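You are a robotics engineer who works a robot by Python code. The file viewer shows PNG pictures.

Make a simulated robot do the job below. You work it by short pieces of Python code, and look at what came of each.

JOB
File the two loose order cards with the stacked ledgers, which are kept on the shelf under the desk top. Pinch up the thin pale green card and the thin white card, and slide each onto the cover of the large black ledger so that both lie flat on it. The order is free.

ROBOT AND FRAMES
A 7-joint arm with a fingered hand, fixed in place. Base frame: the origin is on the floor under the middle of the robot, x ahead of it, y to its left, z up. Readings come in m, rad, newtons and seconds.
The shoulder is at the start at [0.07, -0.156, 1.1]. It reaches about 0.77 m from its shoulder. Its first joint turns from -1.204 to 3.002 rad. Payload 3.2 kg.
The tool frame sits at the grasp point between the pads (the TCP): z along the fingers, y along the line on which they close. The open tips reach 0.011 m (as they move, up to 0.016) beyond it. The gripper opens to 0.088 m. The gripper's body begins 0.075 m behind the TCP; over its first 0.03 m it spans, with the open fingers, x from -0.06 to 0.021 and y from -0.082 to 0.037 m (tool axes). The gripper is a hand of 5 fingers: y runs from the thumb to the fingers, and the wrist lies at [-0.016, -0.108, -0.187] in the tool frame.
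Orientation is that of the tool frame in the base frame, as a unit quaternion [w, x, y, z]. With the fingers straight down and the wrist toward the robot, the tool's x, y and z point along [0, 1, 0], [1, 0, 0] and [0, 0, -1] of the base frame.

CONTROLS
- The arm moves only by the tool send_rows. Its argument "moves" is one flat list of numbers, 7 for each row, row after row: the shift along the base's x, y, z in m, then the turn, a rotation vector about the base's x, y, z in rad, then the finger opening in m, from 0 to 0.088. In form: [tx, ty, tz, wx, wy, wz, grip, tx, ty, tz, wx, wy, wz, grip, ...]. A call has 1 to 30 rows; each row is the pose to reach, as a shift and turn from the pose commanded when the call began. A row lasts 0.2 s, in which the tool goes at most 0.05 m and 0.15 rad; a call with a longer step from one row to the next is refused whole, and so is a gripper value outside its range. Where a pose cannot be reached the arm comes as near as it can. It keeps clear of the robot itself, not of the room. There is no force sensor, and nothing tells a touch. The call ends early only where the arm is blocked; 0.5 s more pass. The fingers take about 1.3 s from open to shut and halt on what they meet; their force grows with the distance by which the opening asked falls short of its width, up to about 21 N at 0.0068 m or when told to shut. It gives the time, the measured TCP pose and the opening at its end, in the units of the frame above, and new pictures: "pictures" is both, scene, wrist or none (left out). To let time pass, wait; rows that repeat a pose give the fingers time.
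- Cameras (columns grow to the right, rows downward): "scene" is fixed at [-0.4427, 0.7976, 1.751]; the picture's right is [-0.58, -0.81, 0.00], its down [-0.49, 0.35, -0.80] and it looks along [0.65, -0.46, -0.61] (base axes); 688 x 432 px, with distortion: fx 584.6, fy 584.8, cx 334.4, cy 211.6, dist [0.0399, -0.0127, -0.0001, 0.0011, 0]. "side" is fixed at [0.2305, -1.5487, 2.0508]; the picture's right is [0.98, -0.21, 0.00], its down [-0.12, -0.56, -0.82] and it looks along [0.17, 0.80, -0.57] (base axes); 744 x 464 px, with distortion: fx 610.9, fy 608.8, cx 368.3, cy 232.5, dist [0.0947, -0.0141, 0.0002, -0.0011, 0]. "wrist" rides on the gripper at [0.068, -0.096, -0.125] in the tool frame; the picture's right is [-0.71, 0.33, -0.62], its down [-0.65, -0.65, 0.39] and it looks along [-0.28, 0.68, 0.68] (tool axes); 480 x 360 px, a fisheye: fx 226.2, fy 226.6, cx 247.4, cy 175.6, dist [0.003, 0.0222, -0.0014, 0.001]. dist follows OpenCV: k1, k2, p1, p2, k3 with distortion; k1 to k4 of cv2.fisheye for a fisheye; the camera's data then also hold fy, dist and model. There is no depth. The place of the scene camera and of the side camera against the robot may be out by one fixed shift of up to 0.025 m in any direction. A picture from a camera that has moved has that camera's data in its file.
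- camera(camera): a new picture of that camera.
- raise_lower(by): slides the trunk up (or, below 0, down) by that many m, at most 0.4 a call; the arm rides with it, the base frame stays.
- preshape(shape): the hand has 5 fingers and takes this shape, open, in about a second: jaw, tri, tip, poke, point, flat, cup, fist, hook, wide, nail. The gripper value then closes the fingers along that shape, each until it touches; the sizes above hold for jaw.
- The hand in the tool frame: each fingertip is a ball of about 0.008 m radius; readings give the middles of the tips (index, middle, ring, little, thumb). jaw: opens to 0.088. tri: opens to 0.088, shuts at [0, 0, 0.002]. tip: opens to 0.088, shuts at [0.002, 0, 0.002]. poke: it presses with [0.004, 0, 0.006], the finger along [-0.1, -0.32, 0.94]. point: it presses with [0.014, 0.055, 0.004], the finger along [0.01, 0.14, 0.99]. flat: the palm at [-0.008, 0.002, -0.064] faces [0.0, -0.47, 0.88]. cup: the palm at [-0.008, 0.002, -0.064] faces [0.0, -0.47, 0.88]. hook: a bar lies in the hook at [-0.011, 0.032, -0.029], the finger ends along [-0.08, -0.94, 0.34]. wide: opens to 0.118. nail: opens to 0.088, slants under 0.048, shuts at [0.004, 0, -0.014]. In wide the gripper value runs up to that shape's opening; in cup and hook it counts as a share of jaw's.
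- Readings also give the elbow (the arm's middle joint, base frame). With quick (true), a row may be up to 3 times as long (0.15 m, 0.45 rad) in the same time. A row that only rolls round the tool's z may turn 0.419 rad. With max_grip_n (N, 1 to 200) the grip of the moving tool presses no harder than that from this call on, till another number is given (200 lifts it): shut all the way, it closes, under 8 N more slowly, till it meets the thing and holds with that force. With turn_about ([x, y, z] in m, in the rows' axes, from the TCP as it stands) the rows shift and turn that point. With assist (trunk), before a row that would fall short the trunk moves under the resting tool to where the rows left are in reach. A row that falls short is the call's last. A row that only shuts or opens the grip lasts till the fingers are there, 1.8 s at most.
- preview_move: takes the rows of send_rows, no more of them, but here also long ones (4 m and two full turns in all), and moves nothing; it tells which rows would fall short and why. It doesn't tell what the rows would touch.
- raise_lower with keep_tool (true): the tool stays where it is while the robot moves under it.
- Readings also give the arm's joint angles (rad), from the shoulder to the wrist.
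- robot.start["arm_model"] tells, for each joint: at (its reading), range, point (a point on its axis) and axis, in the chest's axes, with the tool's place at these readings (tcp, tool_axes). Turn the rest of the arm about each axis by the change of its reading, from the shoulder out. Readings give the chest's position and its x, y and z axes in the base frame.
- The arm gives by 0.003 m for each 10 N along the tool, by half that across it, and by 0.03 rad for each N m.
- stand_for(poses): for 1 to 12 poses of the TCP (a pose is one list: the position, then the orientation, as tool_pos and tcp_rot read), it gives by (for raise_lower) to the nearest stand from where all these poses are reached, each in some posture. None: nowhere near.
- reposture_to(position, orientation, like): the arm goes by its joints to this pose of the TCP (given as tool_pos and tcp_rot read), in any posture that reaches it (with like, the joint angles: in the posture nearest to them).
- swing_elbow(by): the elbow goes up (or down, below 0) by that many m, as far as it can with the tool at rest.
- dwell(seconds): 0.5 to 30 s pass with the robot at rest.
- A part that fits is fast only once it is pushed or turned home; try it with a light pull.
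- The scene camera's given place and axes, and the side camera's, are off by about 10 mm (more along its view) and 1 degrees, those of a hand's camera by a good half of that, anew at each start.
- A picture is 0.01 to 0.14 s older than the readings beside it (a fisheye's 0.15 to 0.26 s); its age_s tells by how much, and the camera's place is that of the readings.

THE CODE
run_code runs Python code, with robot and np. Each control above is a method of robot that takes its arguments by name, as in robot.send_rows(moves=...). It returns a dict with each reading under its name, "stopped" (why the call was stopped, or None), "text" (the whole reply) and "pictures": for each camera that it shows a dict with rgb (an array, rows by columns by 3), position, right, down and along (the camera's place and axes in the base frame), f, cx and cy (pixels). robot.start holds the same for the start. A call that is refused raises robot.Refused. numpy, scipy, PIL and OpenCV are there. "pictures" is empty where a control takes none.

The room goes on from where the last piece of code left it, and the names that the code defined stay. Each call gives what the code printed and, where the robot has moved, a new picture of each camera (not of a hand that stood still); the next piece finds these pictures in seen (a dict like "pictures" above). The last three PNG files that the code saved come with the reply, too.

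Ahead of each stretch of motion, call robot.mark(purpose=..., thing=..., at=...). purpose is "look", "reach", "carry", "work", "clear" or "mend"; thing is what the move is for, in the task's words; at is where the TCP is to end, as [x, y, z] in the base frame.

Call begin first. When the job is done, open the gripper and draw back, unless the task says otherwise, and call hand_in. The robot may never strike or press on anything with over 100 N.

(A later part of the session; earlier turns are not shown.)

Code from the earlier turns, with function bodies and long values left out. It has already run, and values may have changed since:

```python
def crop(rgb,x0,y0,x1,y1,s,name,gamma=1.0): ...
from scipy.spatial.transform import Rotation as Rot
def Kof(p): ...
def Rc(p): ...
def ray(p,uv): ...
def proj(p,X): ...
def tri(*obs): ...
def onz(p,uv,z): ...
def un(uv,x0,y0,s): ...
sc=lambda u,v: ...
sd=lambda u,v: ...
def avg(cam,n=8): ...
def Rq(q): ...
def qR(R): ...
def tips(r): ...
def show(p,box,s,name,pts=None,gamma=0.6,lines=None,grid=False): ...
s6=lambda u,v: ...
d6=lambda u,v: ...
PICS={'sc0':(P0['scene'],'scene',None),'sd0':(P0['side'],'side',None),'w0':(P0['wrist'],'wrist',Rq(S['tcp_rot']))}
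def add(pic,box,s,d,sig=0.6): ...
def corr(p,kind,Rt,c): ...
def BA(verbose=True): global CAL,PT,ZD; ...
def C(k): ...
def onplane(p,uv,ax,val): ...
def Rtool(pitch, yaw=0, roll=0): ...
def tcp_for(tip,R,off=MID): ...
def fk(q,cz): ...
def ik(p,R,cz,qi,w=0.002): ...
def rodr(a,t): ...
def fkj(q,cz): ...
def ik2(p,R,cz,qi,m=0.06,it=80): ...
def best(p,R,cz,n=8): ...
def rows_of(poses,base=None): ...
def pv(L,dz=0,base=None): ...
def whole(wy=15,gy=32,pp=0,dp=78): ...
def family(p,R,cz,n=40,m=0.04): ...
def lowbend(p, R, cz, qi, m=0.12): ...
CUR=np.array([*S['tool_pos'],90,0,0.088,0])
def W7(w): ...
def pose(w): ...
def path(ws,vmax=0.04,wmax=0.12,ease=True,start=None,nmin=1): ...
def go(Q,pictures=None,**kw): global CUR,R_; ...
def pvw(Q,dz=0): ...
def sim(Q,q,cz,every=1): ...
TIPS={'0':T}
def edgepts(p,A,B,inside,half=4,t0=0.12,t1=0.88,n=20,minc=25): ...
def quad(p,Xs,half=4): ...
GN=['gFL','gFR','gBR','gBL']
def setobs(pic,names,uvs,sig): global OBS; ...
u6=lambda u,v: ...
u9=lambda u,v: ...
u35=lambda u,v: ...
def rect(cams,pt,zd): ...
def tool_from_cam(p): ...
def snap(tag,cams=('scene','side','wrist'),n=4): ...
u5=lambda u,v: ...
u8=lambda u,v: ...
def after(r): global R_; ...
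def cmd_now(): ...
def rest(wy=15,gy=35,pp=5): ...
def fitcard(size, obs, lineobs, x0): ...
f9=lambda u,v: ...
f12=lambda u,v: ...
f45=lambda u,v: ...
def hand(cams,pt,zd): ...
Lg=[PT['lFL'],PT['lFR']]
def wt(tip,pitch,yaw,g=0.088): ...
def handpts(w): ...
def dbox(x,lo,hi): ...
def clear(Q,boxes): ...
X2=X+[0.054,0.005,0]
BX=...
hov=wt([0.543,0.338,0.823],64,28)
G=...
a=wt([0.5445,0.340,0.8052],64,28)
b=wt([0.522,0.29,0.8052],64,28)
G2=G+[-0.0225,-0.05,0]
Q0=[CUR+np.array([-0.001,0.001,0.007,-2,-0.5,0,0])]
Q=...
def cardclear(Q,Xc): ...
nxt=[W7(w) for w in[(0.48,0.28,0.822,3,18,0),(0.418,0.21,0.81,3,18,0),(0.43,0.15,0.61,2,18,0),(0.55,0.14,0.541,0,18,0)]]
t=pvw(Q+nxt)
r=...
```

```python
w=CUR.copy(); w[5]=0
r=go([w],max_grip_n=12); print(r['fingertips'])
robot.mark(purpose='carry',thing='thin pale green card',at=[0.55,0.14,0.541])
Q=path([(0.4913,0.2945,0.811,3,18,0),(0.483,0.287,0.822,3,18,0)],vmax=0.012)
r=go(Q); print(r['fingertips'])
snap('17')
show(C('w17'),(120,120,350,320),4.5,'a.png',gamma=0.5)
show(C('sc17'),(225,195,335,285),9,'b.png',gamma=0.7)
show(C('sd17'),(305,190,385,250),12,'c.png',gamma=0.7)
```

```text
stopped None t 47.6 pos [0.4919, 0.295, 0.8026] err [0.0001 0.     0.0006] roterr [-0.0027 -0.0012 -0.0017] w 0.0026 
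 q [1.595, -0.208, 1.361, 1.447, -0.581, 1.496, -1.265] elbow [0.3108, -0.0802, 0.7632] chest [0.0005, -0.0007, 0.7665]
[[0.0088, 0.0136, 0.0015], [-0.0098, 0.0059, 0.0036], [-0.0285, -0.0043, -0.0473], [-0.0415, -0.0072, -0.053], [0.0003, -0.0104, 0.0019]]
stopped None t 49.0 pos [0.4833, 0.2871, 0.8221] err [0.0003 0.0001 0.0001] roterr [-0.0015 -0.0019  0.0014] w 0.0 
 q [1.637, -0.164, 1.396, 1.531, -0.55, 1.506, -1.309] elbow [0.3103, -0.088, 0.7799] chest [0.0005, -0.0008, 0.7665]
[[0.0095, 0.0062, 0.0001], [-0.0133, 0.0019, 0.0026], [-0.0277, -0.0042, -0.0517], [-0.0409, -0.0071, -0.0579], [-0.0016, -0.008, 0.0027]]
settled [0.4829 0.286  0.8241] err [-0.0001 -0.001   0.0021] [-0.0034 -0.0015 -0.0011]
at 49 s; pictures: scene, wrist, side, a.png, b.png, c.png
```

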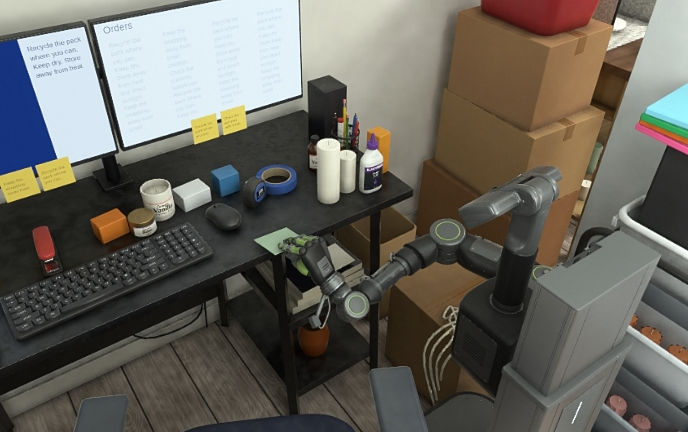

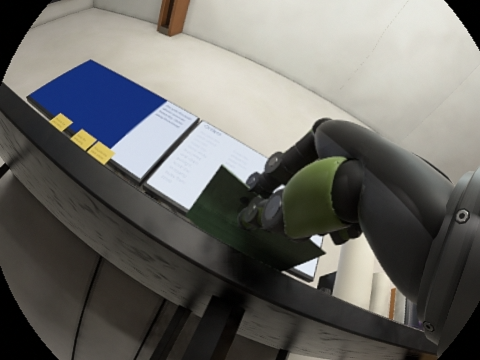

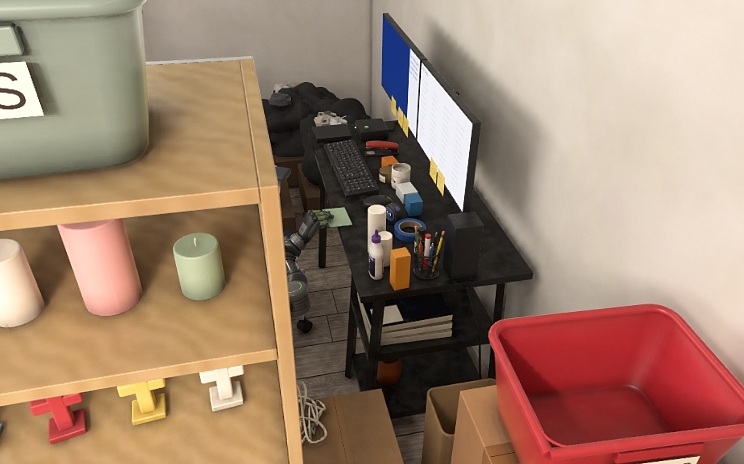

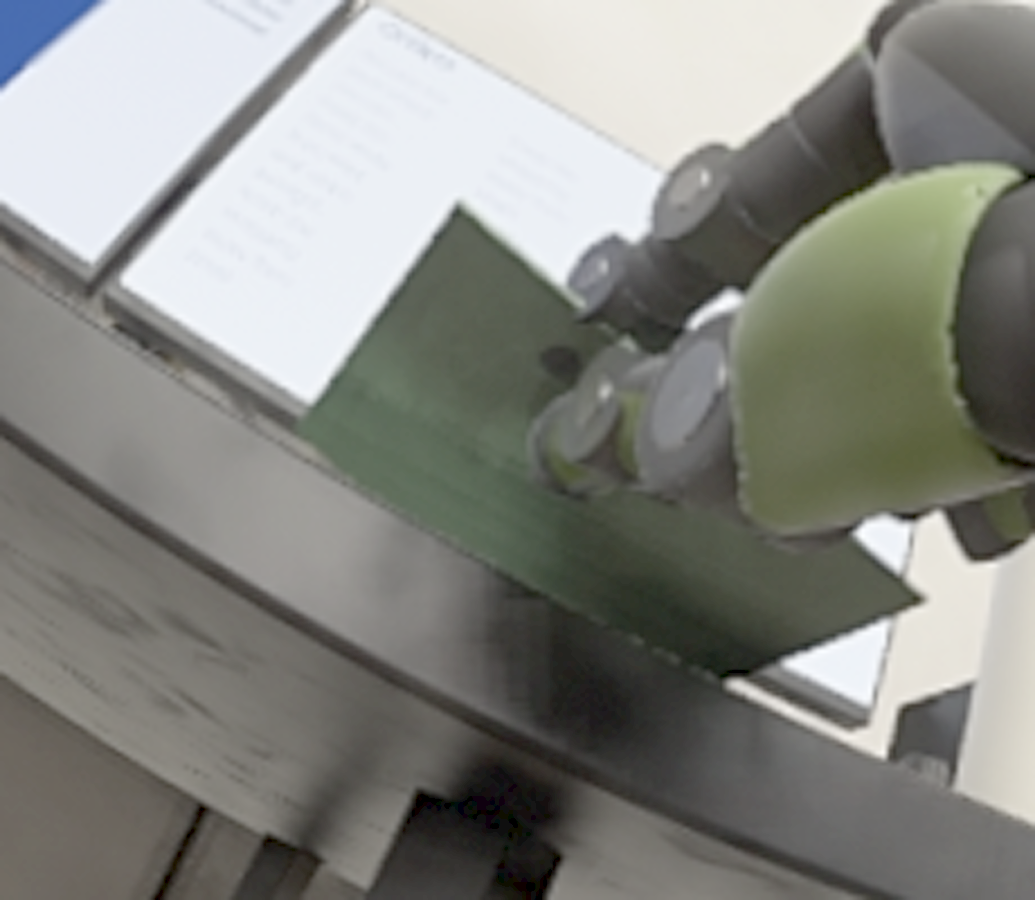

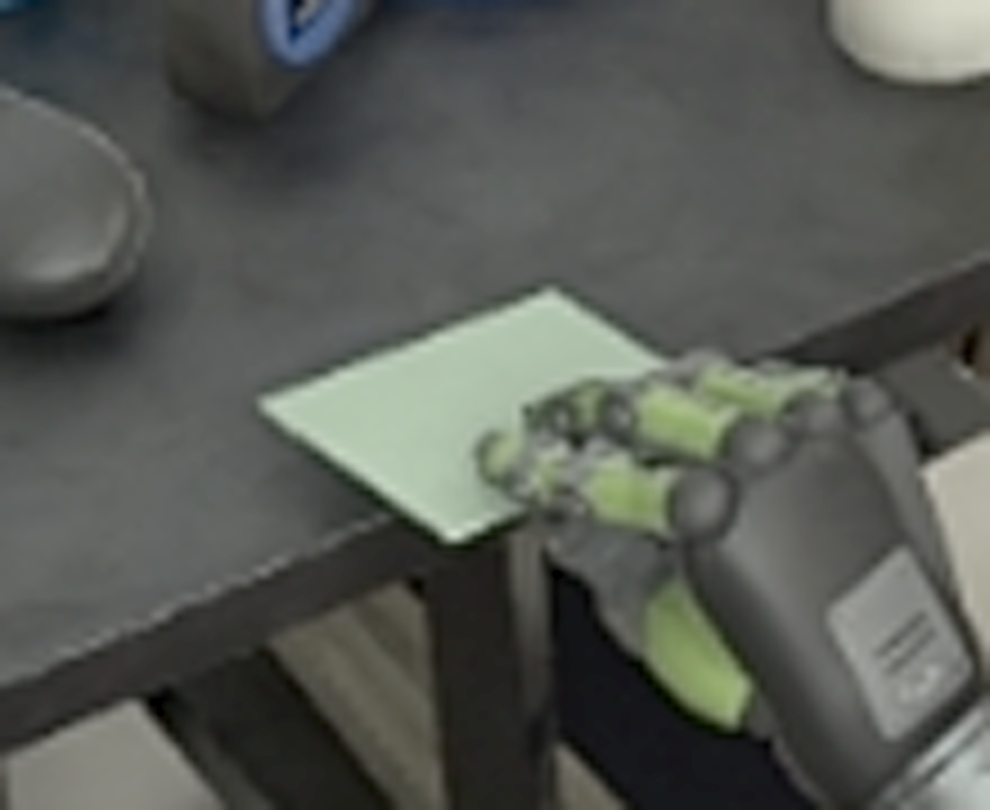

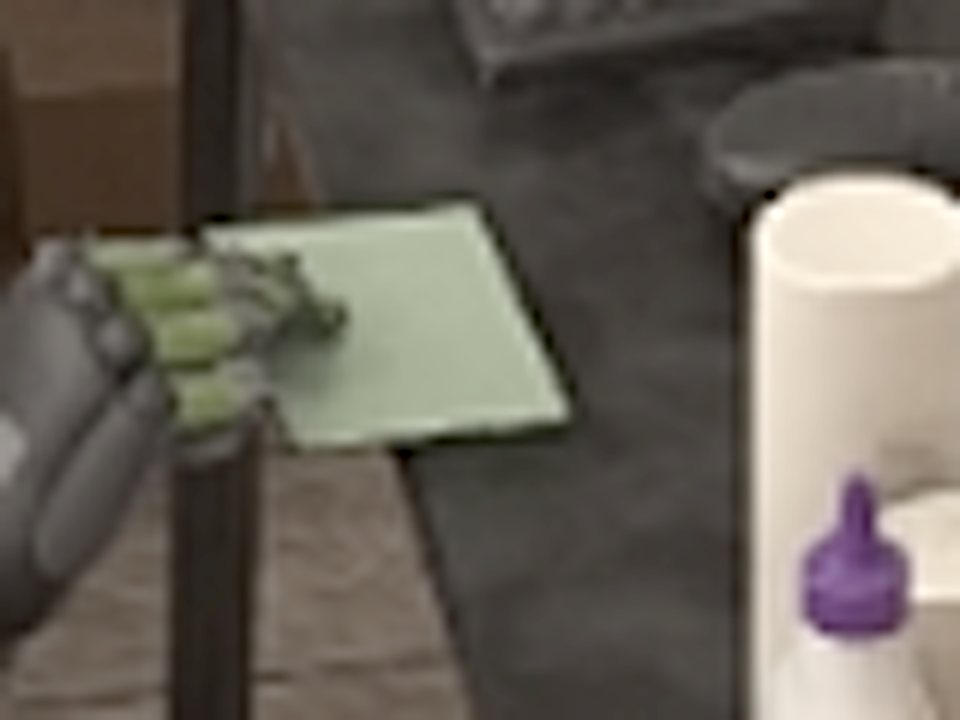

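```python
f9=lambda u,v:np.array(un((u,v),225,195,9)); f12=lambda u,v:np.array(un((u,v),305,190,12))
cs,cd,cw=C('sc17'),C('sd17'),C('w17')
Xg,x=fitcard((0.087,0.1015),[(cs,0,f9(452,547),.5),(cs,3,f9(254,402),.5),(cs,2,f9(553,284),.5),(cd,3,f12(473,202),.5),(cd,2,f12(575,421),.5),(cd,1,f12(298,450),.6),(cd,0,f12(200,228),.6),(cw,0,f45(458,203),1.5),(cw,1,f45(926,599),1.5)],
 [(cs,1,2,f9(660,360),.5),(cw,0,3,f45(298,425),1.5),(cw,1,2,f45(745,674),1.5)],np.array([0.52,0.28,0.82,0.1,0,0]))
print(Xg); pt,Rt=tool_from_cam(PICS['w17'][0]); GH=(Xg-pt)@Rt; print('in tool',GH)
r=robot.camera(camera='wrist')
```

```text
centre [0.5132 0.2782 0.8195] yaw,pitch,roll [7.2 5.4 8. ] res [ 1.  -1.7  1.2  0.1  0.5  0.8 -0.2  0.2 -0.5 -1.  -0.7 -0.2 -0.   0.7 -1.4  0.1 -1.5  0.6 -1.1 -0.8 -0.4]
[[0.4646 0.3227 0.8307]
 [0.4759 0.2228 0.8166]
 [0.5618 0.2337 0.8084]
 [0.5506 0.3336 0.8225]]
in tool [[ 0.0405  0.0064 -0.0064]
 [-0.0579 -0.0091 -0.0256]
 [-0.074  -0.0129  0.0598]
 [ 0.0244  0.0026  0.079 ]]
at 49 s; pictures: none, as the robot has not moved
```

```python
R0m=np.array([[0,0,1.],[1,0,0],[0,1,0]])
def handfor(H,yaw,pitch=0.8):
    ex=H[3]+H[2]-H[0]-H[1]; ey=H[0]+H[3]-H[1]-H[2]; ex/=np.linalg.norm(ex); ey-=ex*(ey@ex); ey/=np.linalg.norm(ey)
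    B=np.array([ex,ey,np.cross(ex,ey)]).T
    Rh=Rot.from_euler('ZY',[yaw,pitch],degrees=True).as_matrix()@B.T
    y,p,r=Rot.from_matrix(Rh@R0m.T).as_euler('ZYX',degrees=True); return p,y,r,Rh
hp,hy,hr,Rh=handfor(GH,1.9); print(hp,hy,hr,'centre offset',Rh@GH.mean(0))
ty=0.130-(Rh@GH.mean(0))[1]
Q=path([(0.447,0.262,0.827,2.5,17,0,-3),(0.416,0.222,0.803,2,16,0,-6),(0.414,0.19,0.735,2,15,0,hr),(0.437,0.152,0.615,hp+1.5,hy,0,hr),(0.474,ty,0.56,hp+1,hy,0,hr)],vmax=0.035)
for w in Q:
    p,R,_=pose(w); X=p+GH@R.T; print(w.round(3),'card xmax %.3f z %.3f..%.3f'%(X[:,0].max(),X[:,2].min(),X[:,2].max()))
nxt=[W7(w) for w in[(0.549,ty,0.541,hp,hy,0,hr),(0.54,ty,0.545,30,10,.06),wt([0.585,0.13,0.546],65,8),wt([0.635,0.13,0.546],65,8)]]
t=pvw(Q+nxt); print(t[:100])
if t.startswith('every'):
    r=go(Q); print(r['fingertips'])
    snap('18'); p,R=tool_from_cam(PICS['w18'][0]); X=p+GH@R.T
    show(C('w18'),(90,130,350,350),4.2,'a.png',np.r_[X,Lg],gamma=0.45)
    show(C('sc18'),(270,225,390,335),8,'b.png',np.r_[X,Lg],gamma=0.6)
    show(C('sd18'),(310,270,390,330),12,'c.png',X,gamma=0.6)
```

```text
-0.03199864264692301 12.836842184827876 -8.94426067858445 centre offset [ 0.0298 -0.0107 -0.0006]
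[ 0.468  0.278  0.826  2.799 17.597  0.    -1.208] card xmax 0.547 z 0.812..0.832
[ 0.443  0.258  0.827  2.436 16.881  0.    -3.358] card xmax 0.521 z 0.815..0.831
[ 0.423  0.236  0.815  2.105 16.337  0.    -4.993] card xmax 0.501 z 0.806..0.818
[ 0.415  0.214  0.793  2.    15.787  0.    -6.734] card xmax 0.493 z 0.787..0.795
[ 0.414  0.201  0.764  2.    15.385  0.    -8.288] card xmax 0.492 z 0.759..0.764
[ 0.414  0.189  0.733  2.    14.971  0.    -8.944] card xmax 0.491 z 0.729..0.734
[ 0.416  0.178  0.703  1.943 14.35   0.    -8.944] card xmax 0.493 z 0.699..0.704
[ 0.421  0.168  0.673  1.814 13.646  0.    -8.944] card xmax 0.497 z 0.669..0.673
[ 0.429  0.159  0.642  1.641 13.063  0.    -8.944] card xmax 0.504 z 0.639..0.643
[ 0.438  0.151  0.612  1.45  12.837  0.    -8.944] card xmax 0.513 z 0.609..0.613
[ 0.454  0.145  0.585  1.225 12.837  0.    -8.944] card xmax 0.529 z 0.582..0.585
[ 0.468  0.142  0.567  1.047 12.837  0.    -8.944] card xmax 0.543 z 0.565..0.568
[ 0.474  0.141  0.56   0.968 12.837  0.    -8.944] card xmax 0.549 z 0.557..0.560
every row is in reach
fingertips at the last pose, as now bent (base frame): [[0.59, 0.143, 0.53], [
stopped None t 52.3 pos [0.474, 0.1416, 0.5606] err [0.     0.0009 0.0006] roterr [ 0.0004  0.0046 -0.0026] w 0.0 
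 q [1.152, 0.164, 0.979, 1.529, -1.124, 1.738, -1.117] elbow [0.2902, -0.1732, 0.6446] chest [-0.0005, -0.0003, 0.763]
[[0.0077, 0.0049, 0.0003], [-0.0133, 0.0035, 0.0042], [-0.0281, -0.0018, -0.0561], [-0.0413, -0.0053, -0.0597], [-0.0033, -0.0083, 0.0021]]
settled [0.4762 0.1404 0.5618] err [ 0.0022 -0.0003  0.0018] [-0.0021  0.0041 -0.0021]
at 52 s; pictures: scene, wrist, side, a.png, b.png, c.png
```

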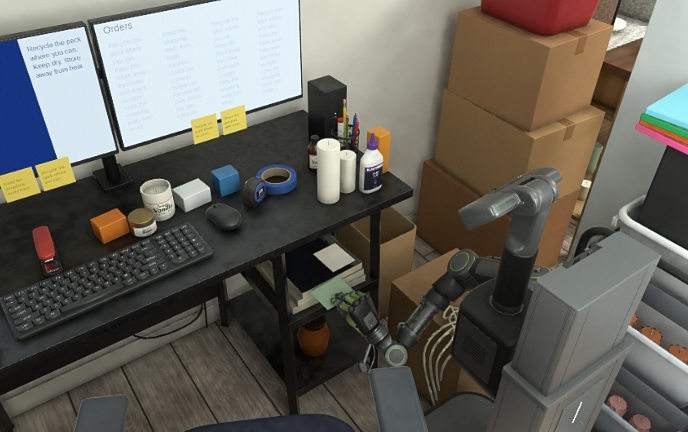

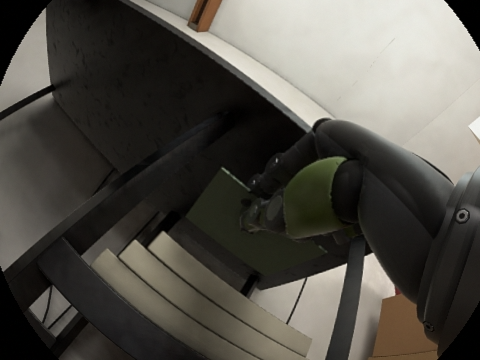

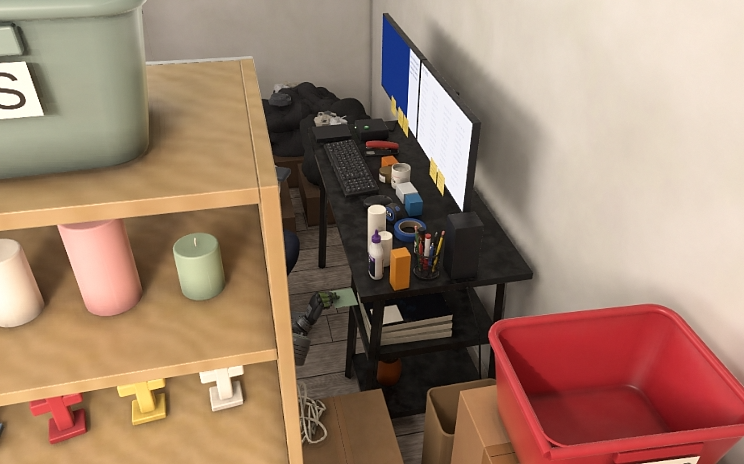

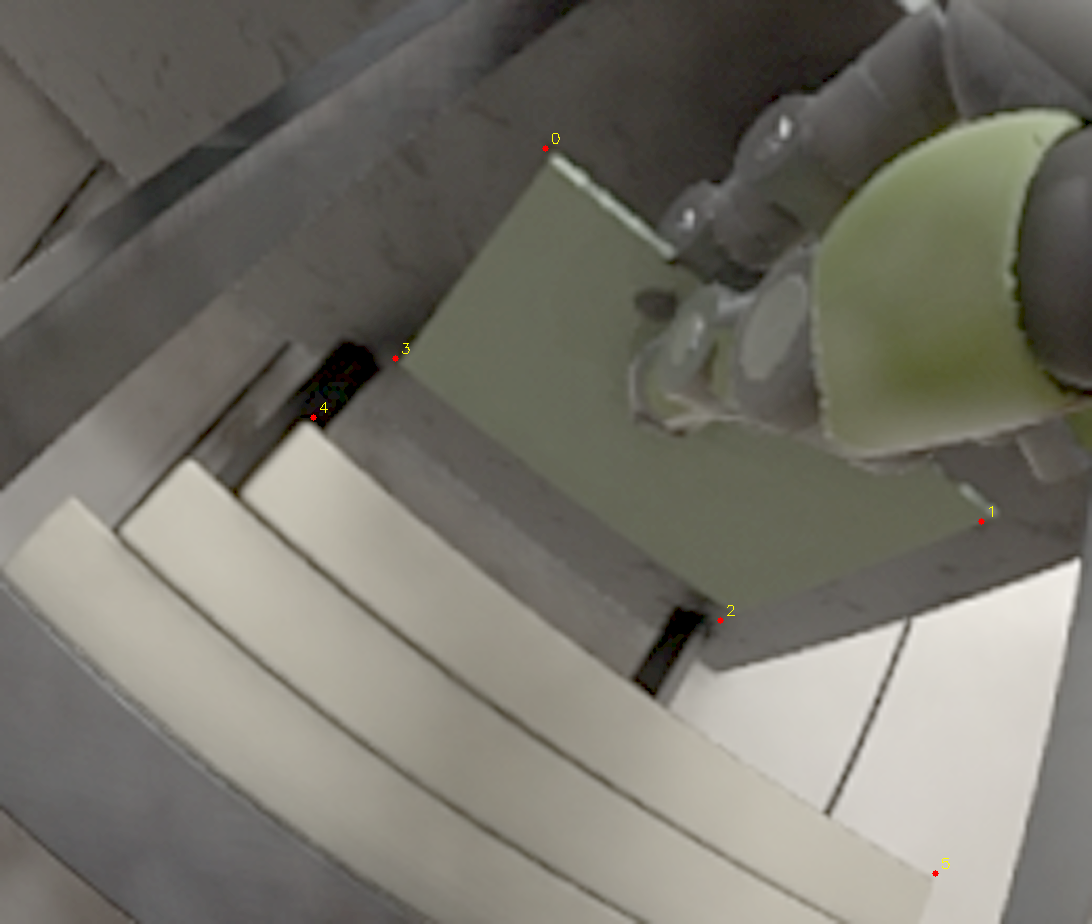

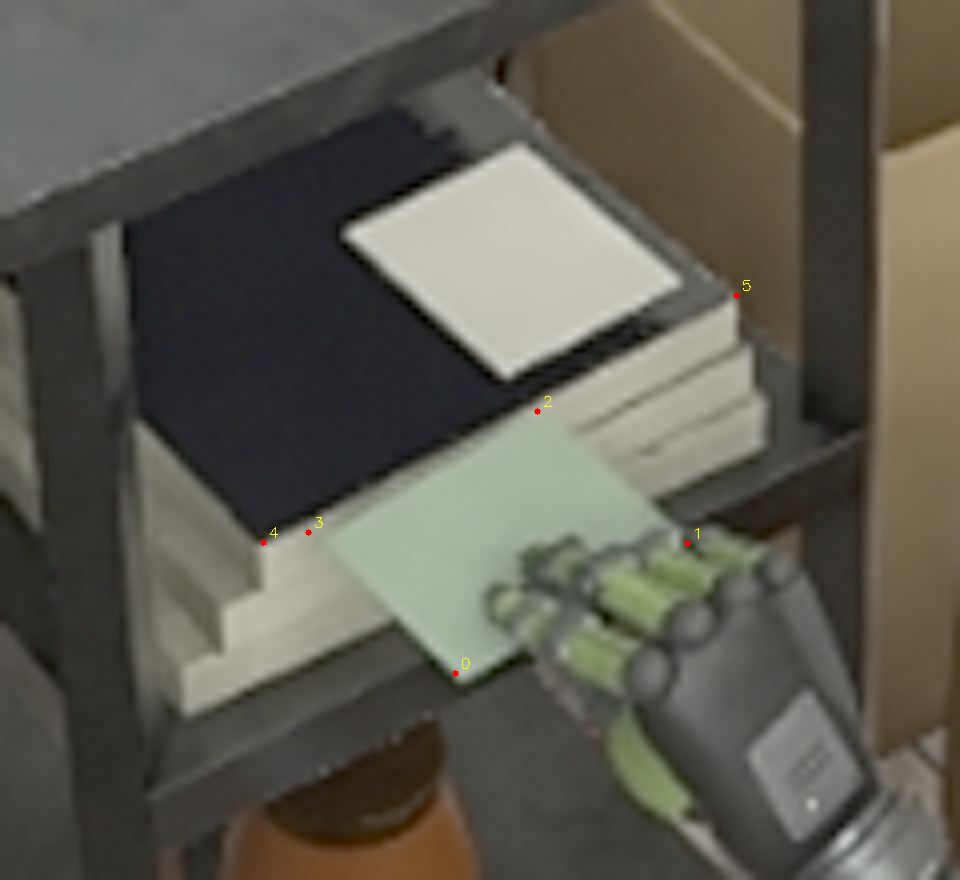

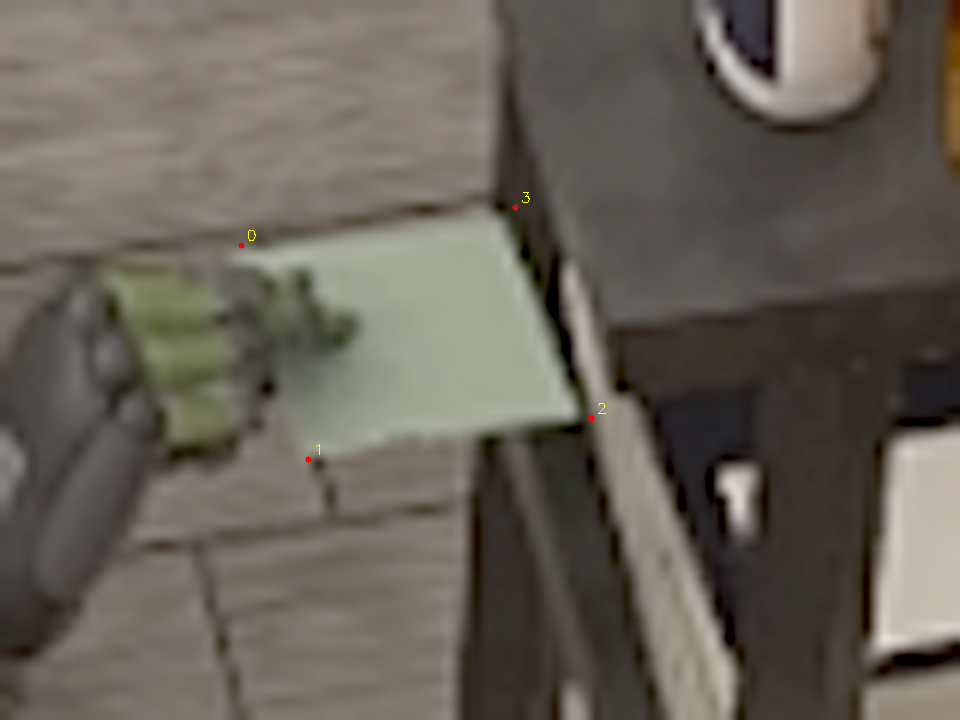

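```python
f8=lambda u,v:np.array(un((u,v),270,225,8)); f12=lambda u,v:np.array(un((u,v),310,270,12)); f42=lambda u,v:np.array(un((u,v),90,130,4.2))
cs,cd,cw=C('sc18'),C('sd18'),C('w18')
Xg,x=fitcard((0.087,0.1015),[(cs,0,f8(460,685),.5),(cs,3,f8(318,537),.6),(cs,2,f8(537,412),.7),(cd,3,f12(495,207),.6),(cd,2,f12(582,420),.6),(cw,0,f42(550,160),1.),(cw,1,f42(988,520),1.),(cw,3,f42(399,360),1.),(cw,2,f42(727,615),1.2)],
 [(cd,0,3,f12(245,255),.6),(cd,1,2,f12(330,455),.6)],np.array([0.5,0.13,0.56,0.0,0,0]))
print(Xg); pt,Rt=tool_from_cam(PICS['w18'][0]); GH=(Xg-pt)@Rt; print('in tool',GH)
U=quad(cs,X2,3); Wn=np.array([onz(cs,u,0.542) for u in U]); print('white',Wn)
print('ledger in this view',tri((cs,f8(262,543)),(cw,f42(306,420))),tri((cs,f8(737,296)),(cw,f42(933,876))))
hp,hy,hr,Rh=handfor(GH,2.0); print(hp,hy,hr,'corners',GH@Rh.T,Rh@GH.mean(0))
```

```text
centre [0.5039 0.1285 0.5599] yaw,pitch,roll [ 2.4  0.8 -2.1] res [ 0.9 -0.7 -0.9  0.3  0.6 -0.6  1.6  0.8  0.6 -0.7 -0.6 -1.   0.9  0.7 -0.6 -0.1  0.2 -0.3 -0.1 -0.5]
[[0.4582 0.1774 0.5586]
 [0.4626 0.076  0.5624]
 [0.5495 0.0797 0.5612]
 [0.5451 0.1811 0.5574]]
in tool [[ 0.0401  0.0029 -0.0093]
 [-0.059  -0.0094 -0.0274]
 [-0.0745 -0.0111  0.0582]
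 [ 0.0246  0.0012  0.0763]]
white [[ 0.586   0.0691  0.542 ]
 [ 0.5905 -0.0173  0.542 ]
 [ 0.6915 -0.0131  0.542 ]
 [ 0.6881  0.0735  0.542 ]]
ledger in this view (array([0.5681, 0.189 , 0.54  ]), [0.0006, 0.0006]) (array([ 0.5748, -0.0306,  0.5395]), [0.0003, 0.0003])
0.8801808696272055 12.287677336344649 -6.9139709132314895 corners [[-0.0176  0.0372 -0.0018]
 [-0.0141 -0.0642 -0.0018]
 [ 0.0728 -0.0612 -0.003 ]
 [ 0.0693  0.0403 -0.003 ]] [ 0.0276 -0.012  -0.0024]
at 52 s; pictures: none, as the robot has not moved
```

```python
Q=path([(0.50,0.141,0.553,1,12.4,0,-7.5),(0.535,0.141,0.5455,0.9,12.3,0,-7),(0.5535,0.1412,0.5425,0.9,12.3,0,-7)],vmax=0.018)
for w in Q:
    p,R,_=pose(w); X=p+GH@R.T; print(w[:5].round(3),'xmax %.3f'%X[:,0].max(),X[:,2],X.mean(0))
print(pvw(Q)[:40])
robot.mark(purpose='carry',thing='thin pale green card',at=[0.5535,0.141,0.5425])
r=go(Q); print(r['fingertips'])
snap('19',('scene','wrist')); p,R=tool_from_cam(PICS['w19'][0]); X=p+GH@R.T; print(X,X.mean(0))
show(C('w19'),(120,120,360,340),4.5,'a.png',np.r_[X,Lg],gamma=0.45)
show(C('sc19'),(270,225,390,325),8,'b.png',np.r_[X,Lg],gamma=0.6)
```

```text
[ 0.482  0.141  0.558  0.986 12.664] xmax 0.555 [0.555  0.5576 0.5566 0.554 ] [0.5094 0.129  0.5558]
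[ 0.496  0.141  0.554  1.    12.431] xmax 0.569 [0.5518 0.553  0.5518 0.5506] [0.5236 0.1291 0.5518]
[ 0.51   0.141  0.551  0.979 12.353] xmax 0.583 [0.5486 0.5493 0.548  0.5473] [0.5378 0.1291 0.5483]
[ 0.525  0.141  0.548  0.921 12.31 ] xmax 0.597 [0.5457 0.5459 0.5447 0.5444] [0.5522 0.129  0.5452]
[ 0.539  0.141  0.545  0.9   12.3  ] xmax 0.612 [0.543  0.5431 0.5419 0.5418] [0.5666 0.1291 0.5424]
[ 0.549  0.141  0.543  0.9   12.3  ] xmax 0.622 [0.5413 0.5415 0.5403 0.5401] [0.5767 0.1292 0.5408]
[ 0.554  0.141  0.542  0.9   12.3  ] xmax 0.626 [0.5407 0.5408 0.5396 0.5395] [0.5811 0.1292 0.5402]
every row is in reach
fingertips at the 
stopped None t 54.1 pos [0.5534, 0.1406, 0.5424] err [-0.0001 -0.0006 -0.0001] roterr [ 0.0011 -0.0003  0.0013] w 0.0 
 q [1.094, 0.045, 1.035, 1.108, -1.089, 1.587, -0.857] elbow [0.2874, -0.143, 0.6362] chest [-0.0004, -0.0003, 0.7631]
[[0.0076, 0.0039, -0.0001], [-0.0133, 0.0035, 0.0042], [-0.0281, -0.0018, -0.0561], [-0.0413, -0.0053, -0.0597], [-0.003, -0.0098, 0.0019]]
settled [0.5549 0.1391 0.5434] err [ 0.0014 -0.0021  0.0009] [ 0.0018  0.0019 -0.    ]
[[0.5372 0.1763 0.5417]
 [0.5408 0.0749 0.5416]
 [0.6277 0.0779 0.5403]
 [0.6242 0.1794 0.5403]] [0.5825 0.1271 0.541 ]
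at 54 s; pictures: scene, wrist, side, a.png, b.png
```

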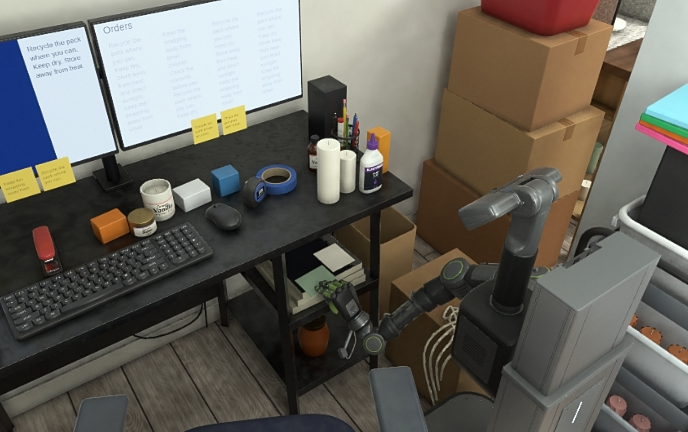

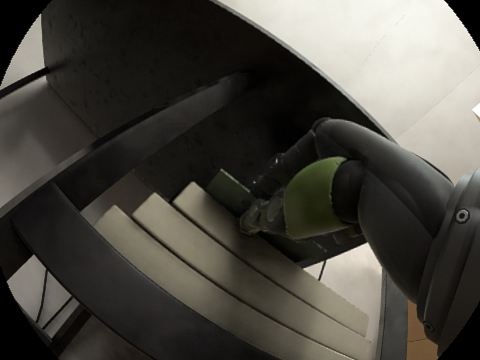

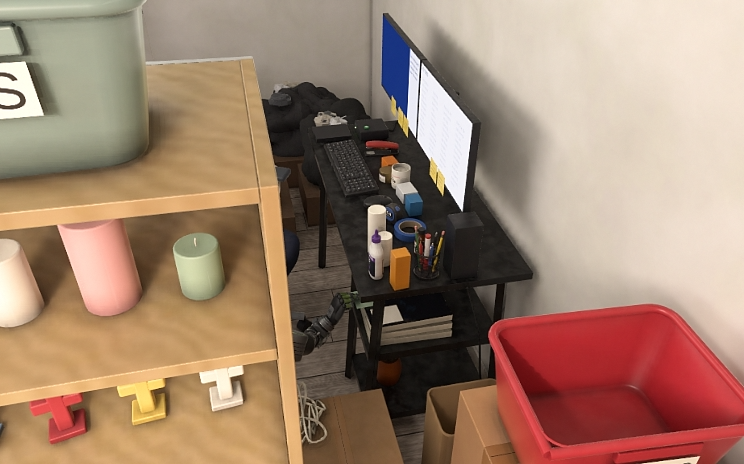

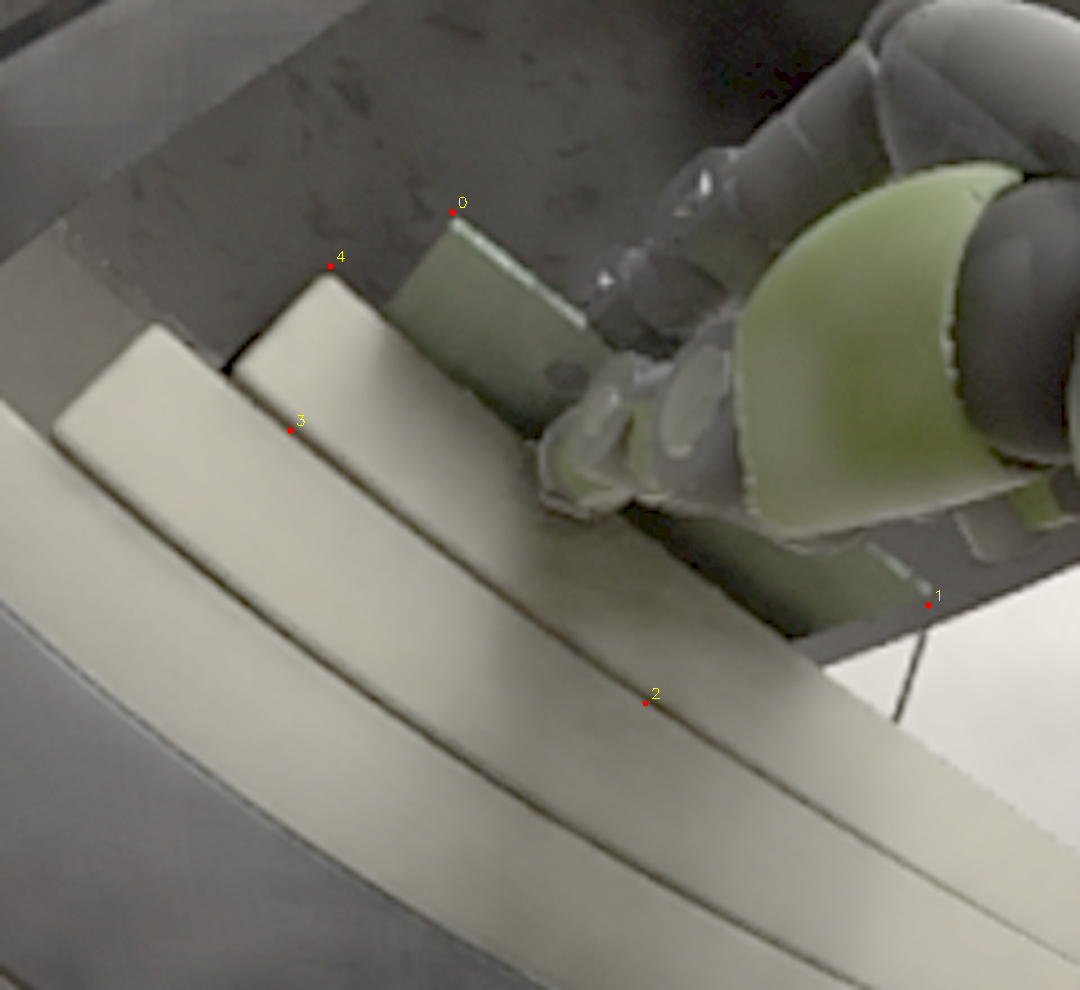

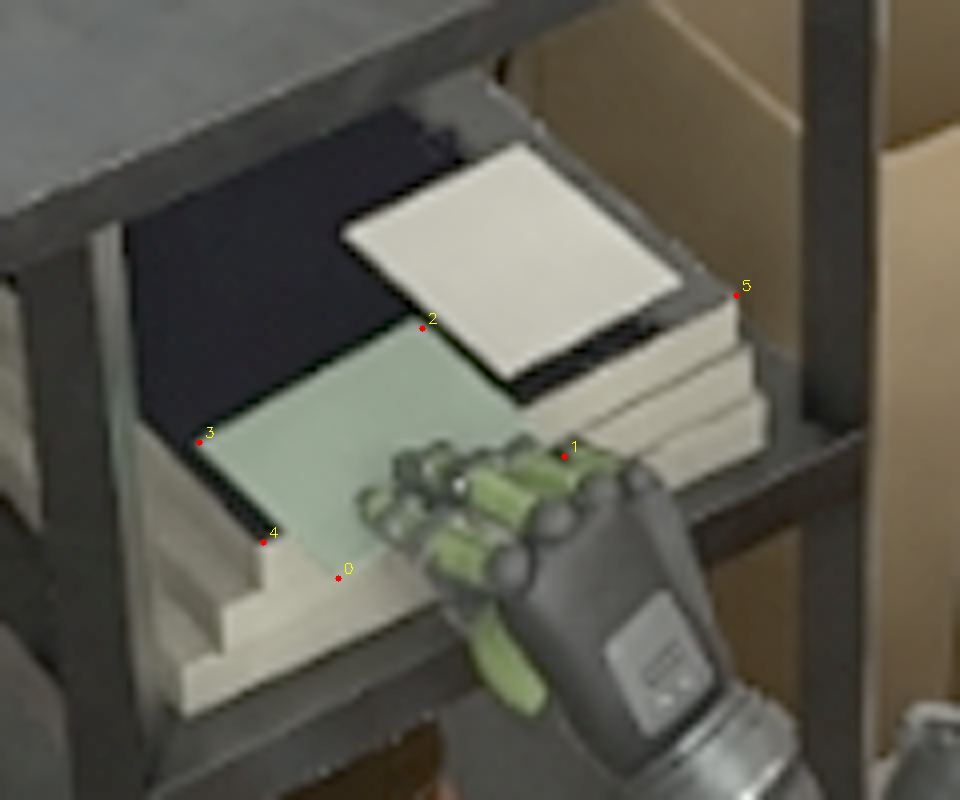

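```python
robot.mark(purpose='work',thing='thin pale green card',at=[0.585,0.138,0.527])
w=CUR.copy(); w[5]=0.028
r=go([w]); print(r['fingertips'])
snap('20',('scene','wrist'))
show(C('w20'),(120,120,360,340),4,'a.png',np.r_[X,Lg],gamma=0.45)
show(C('sc20'),(270,225,390,325),8,'b.png',np.r_[X,Lg],gamma=0.6)
```

```text
stopped None t 55.7 pos [0.553, 0.1405, 0.5421] err [-0.0005 -0.0007 -0.0004] roterr [0.002  0.0007 0.0001] w 0.0267 
 q [1.094, 0.045, 1.035, 1.11, -1.089, 1.588, -0.859] elbow [0.2874, -0.143, 0.6362] chest [-0.0004, -0.0003, 0.7631]
[[0.0096, 0.0207, 0.0031], [-0.0102, 0.0213, 0.0035], [-0.028, -0.0039, -0.0476], [-0.0425, -0.0061, -0.053], [-0.0003, -0.0214, 0.0027]]
settled [0.5545 0.139  0.5431] err [ 0.001  -0.0022  0.0006] [ 0.0009  0.0024 -0.0002]
at 56 s; pictures: scene, wrist, side, a.png, b.png
```

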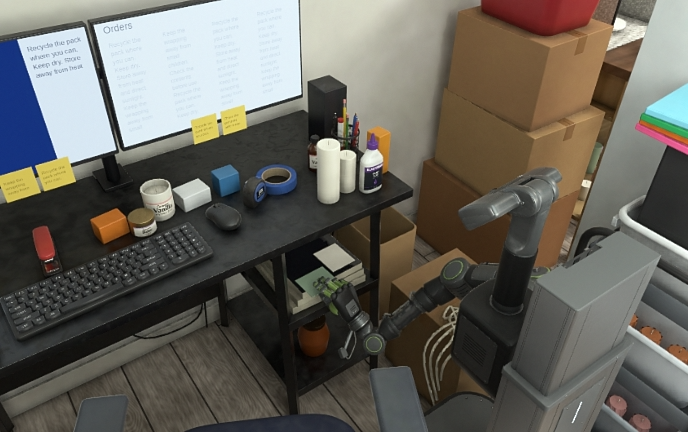

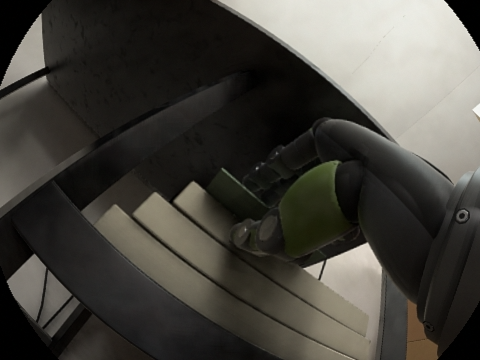

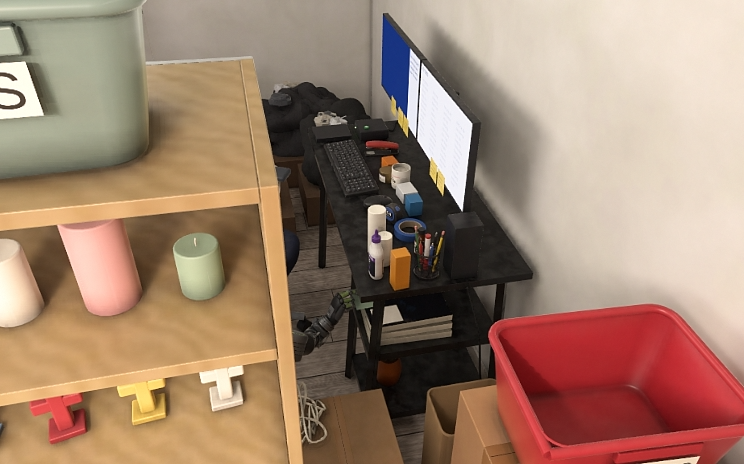

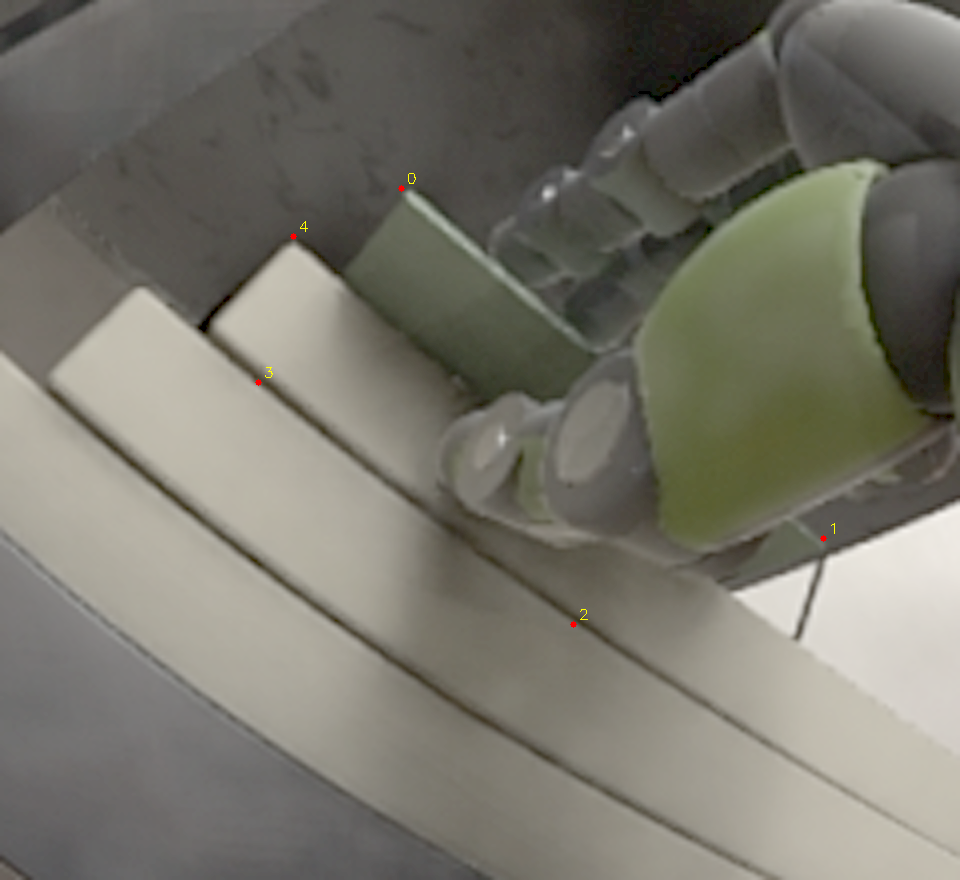

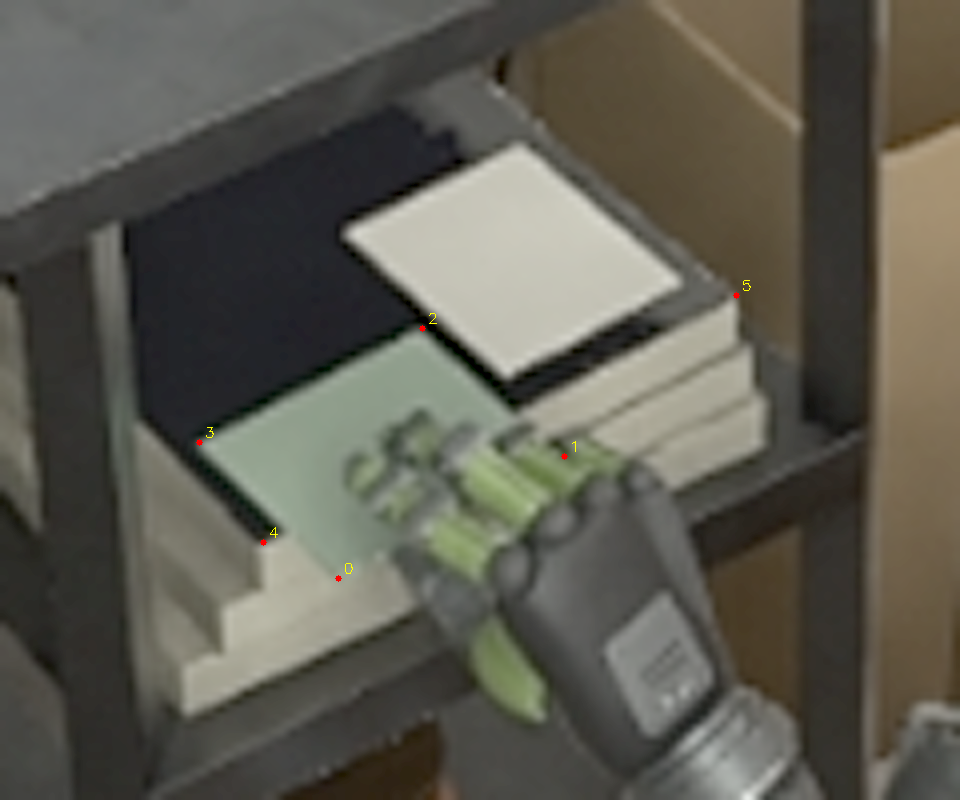

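```python
a=wt([0.586,0.129,0.556],65,5); b=wt([0.586,0.129,0.5457],65,5)
Q=path([(0.545,0.140,0.544,15,10.5,0.055,-5),(0.539,0.138,0.543,40,7.5,0.085,-2),a,b],vmax=0.008,wmax=0.12)
Xf=X.copy(); Xf[:,2]=0.5415
cardclear(Q,Xf); t=pvw(Q+[W7(wt([0.635,0.133,0.5455],65,5))]); print(t[:40])
if t.startswith('every'):
    r=go(Q); print(r['fingertips'])
    snap('21',('scene','wrist')); print(TIPS['21'])
    show(C('w21'),(130,80,350,300),4.5,'a.png',np.r_[Xf,Lg,TIPS['21'][:2]],gamma=0.55)
    show(C('sc21'),(270,225,390,325),8,'b.png',np.r_[Xf,Lg],gamma=0.6)
```

```text
[ 0.551  0.141  0.543  4.365 11.85   0.035] ringDIP 0.0063 | desk ringPIP 0.1907
[ 0.547  0.14   0.544 10.671 11.043  0.048] ringDIP 0.0114 | desk side 0.1864
[ 0.544  0.14   0.544 16.988 10.253  0.058] ringDIP 0.015 | desk side 0.18
[ 0.542  0.139  0.544 23.308  9.468  0.068] ringDIP 0.0177 | desk side 0.1744
[ 0.541  0.139  0.544 29.634  8.695  0.077] ringDIP 0.0199 | desk side 0.1693
[ 0.54   0.138  0.543 35.971  7.95   0.083] ringDIP 0.0214 | desk side 0.1648
[ 0.539  0.138  0.543 42.323  7.251  0.085] ringDIP 0.0224 | desk side 0.1611
[ 0.538  0.137  0.542 48.689  6.598  0.086] ringDIP 0.0228 | desk side 0.1582
[ 0.538  0.136  0.541 55.059  5.965  0.087] mid 0.0175 | desk side 0.1564
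[ 0.538  0.135  0.54  61.433  5.343  0.088] mid 0.011 | desk side 0.1559
[ 0.537  0.135  0.534 65.     5.     0.088] mid 0.0027 | desk side 0.1606
[ 0.537  0.135  0.529 65.     5.     0.088] mid -0.0026 | desk side 0.1659
[ 0.537  0.135  0.527 65.     5.     0.088] mid -0.0048 | desk side 0.1681
every row is in reach
fingertips at the 
stopped None t 58.6 pos [0.5369, 0.1349, 0.5272] err [-0.0005 -0.0001  0.0002] roterr [ 0.0027 -0.0017 -0.0012] w 0.087 
 q [1.255, 0.265, 1.524, 1.714, 0.159, 1.363, -1.585] elbow [0.3039, -0.1953, 0.6879] chest [-0.0005, -0.0004, 0.7628]
[[0.0088, 0.0484, -0.0019], [-0.0088, 0.0518, 0.004], [-0.028, -0.0039, -0.0476], [-0.0425, -0.0061, -0.053], [-0.0018, -0.0527, 0.0039]]
settled [0.5379 0.1338 0.528 ] err [ 0.0005 -0.0011  0.001 ] [ 0.0023 -0.0016  0.0009]
[[0.58   0.1464 0.5503]
 [0.5871 0.1293 0.5463]
 [0.5167 0.1038 0.5694]
 [0.5137 0.089  0.5733]
 [0.4922 0.1281 0.5021]]
at 59 s; pictures: scene, wrist, side, a.png, b.png
```

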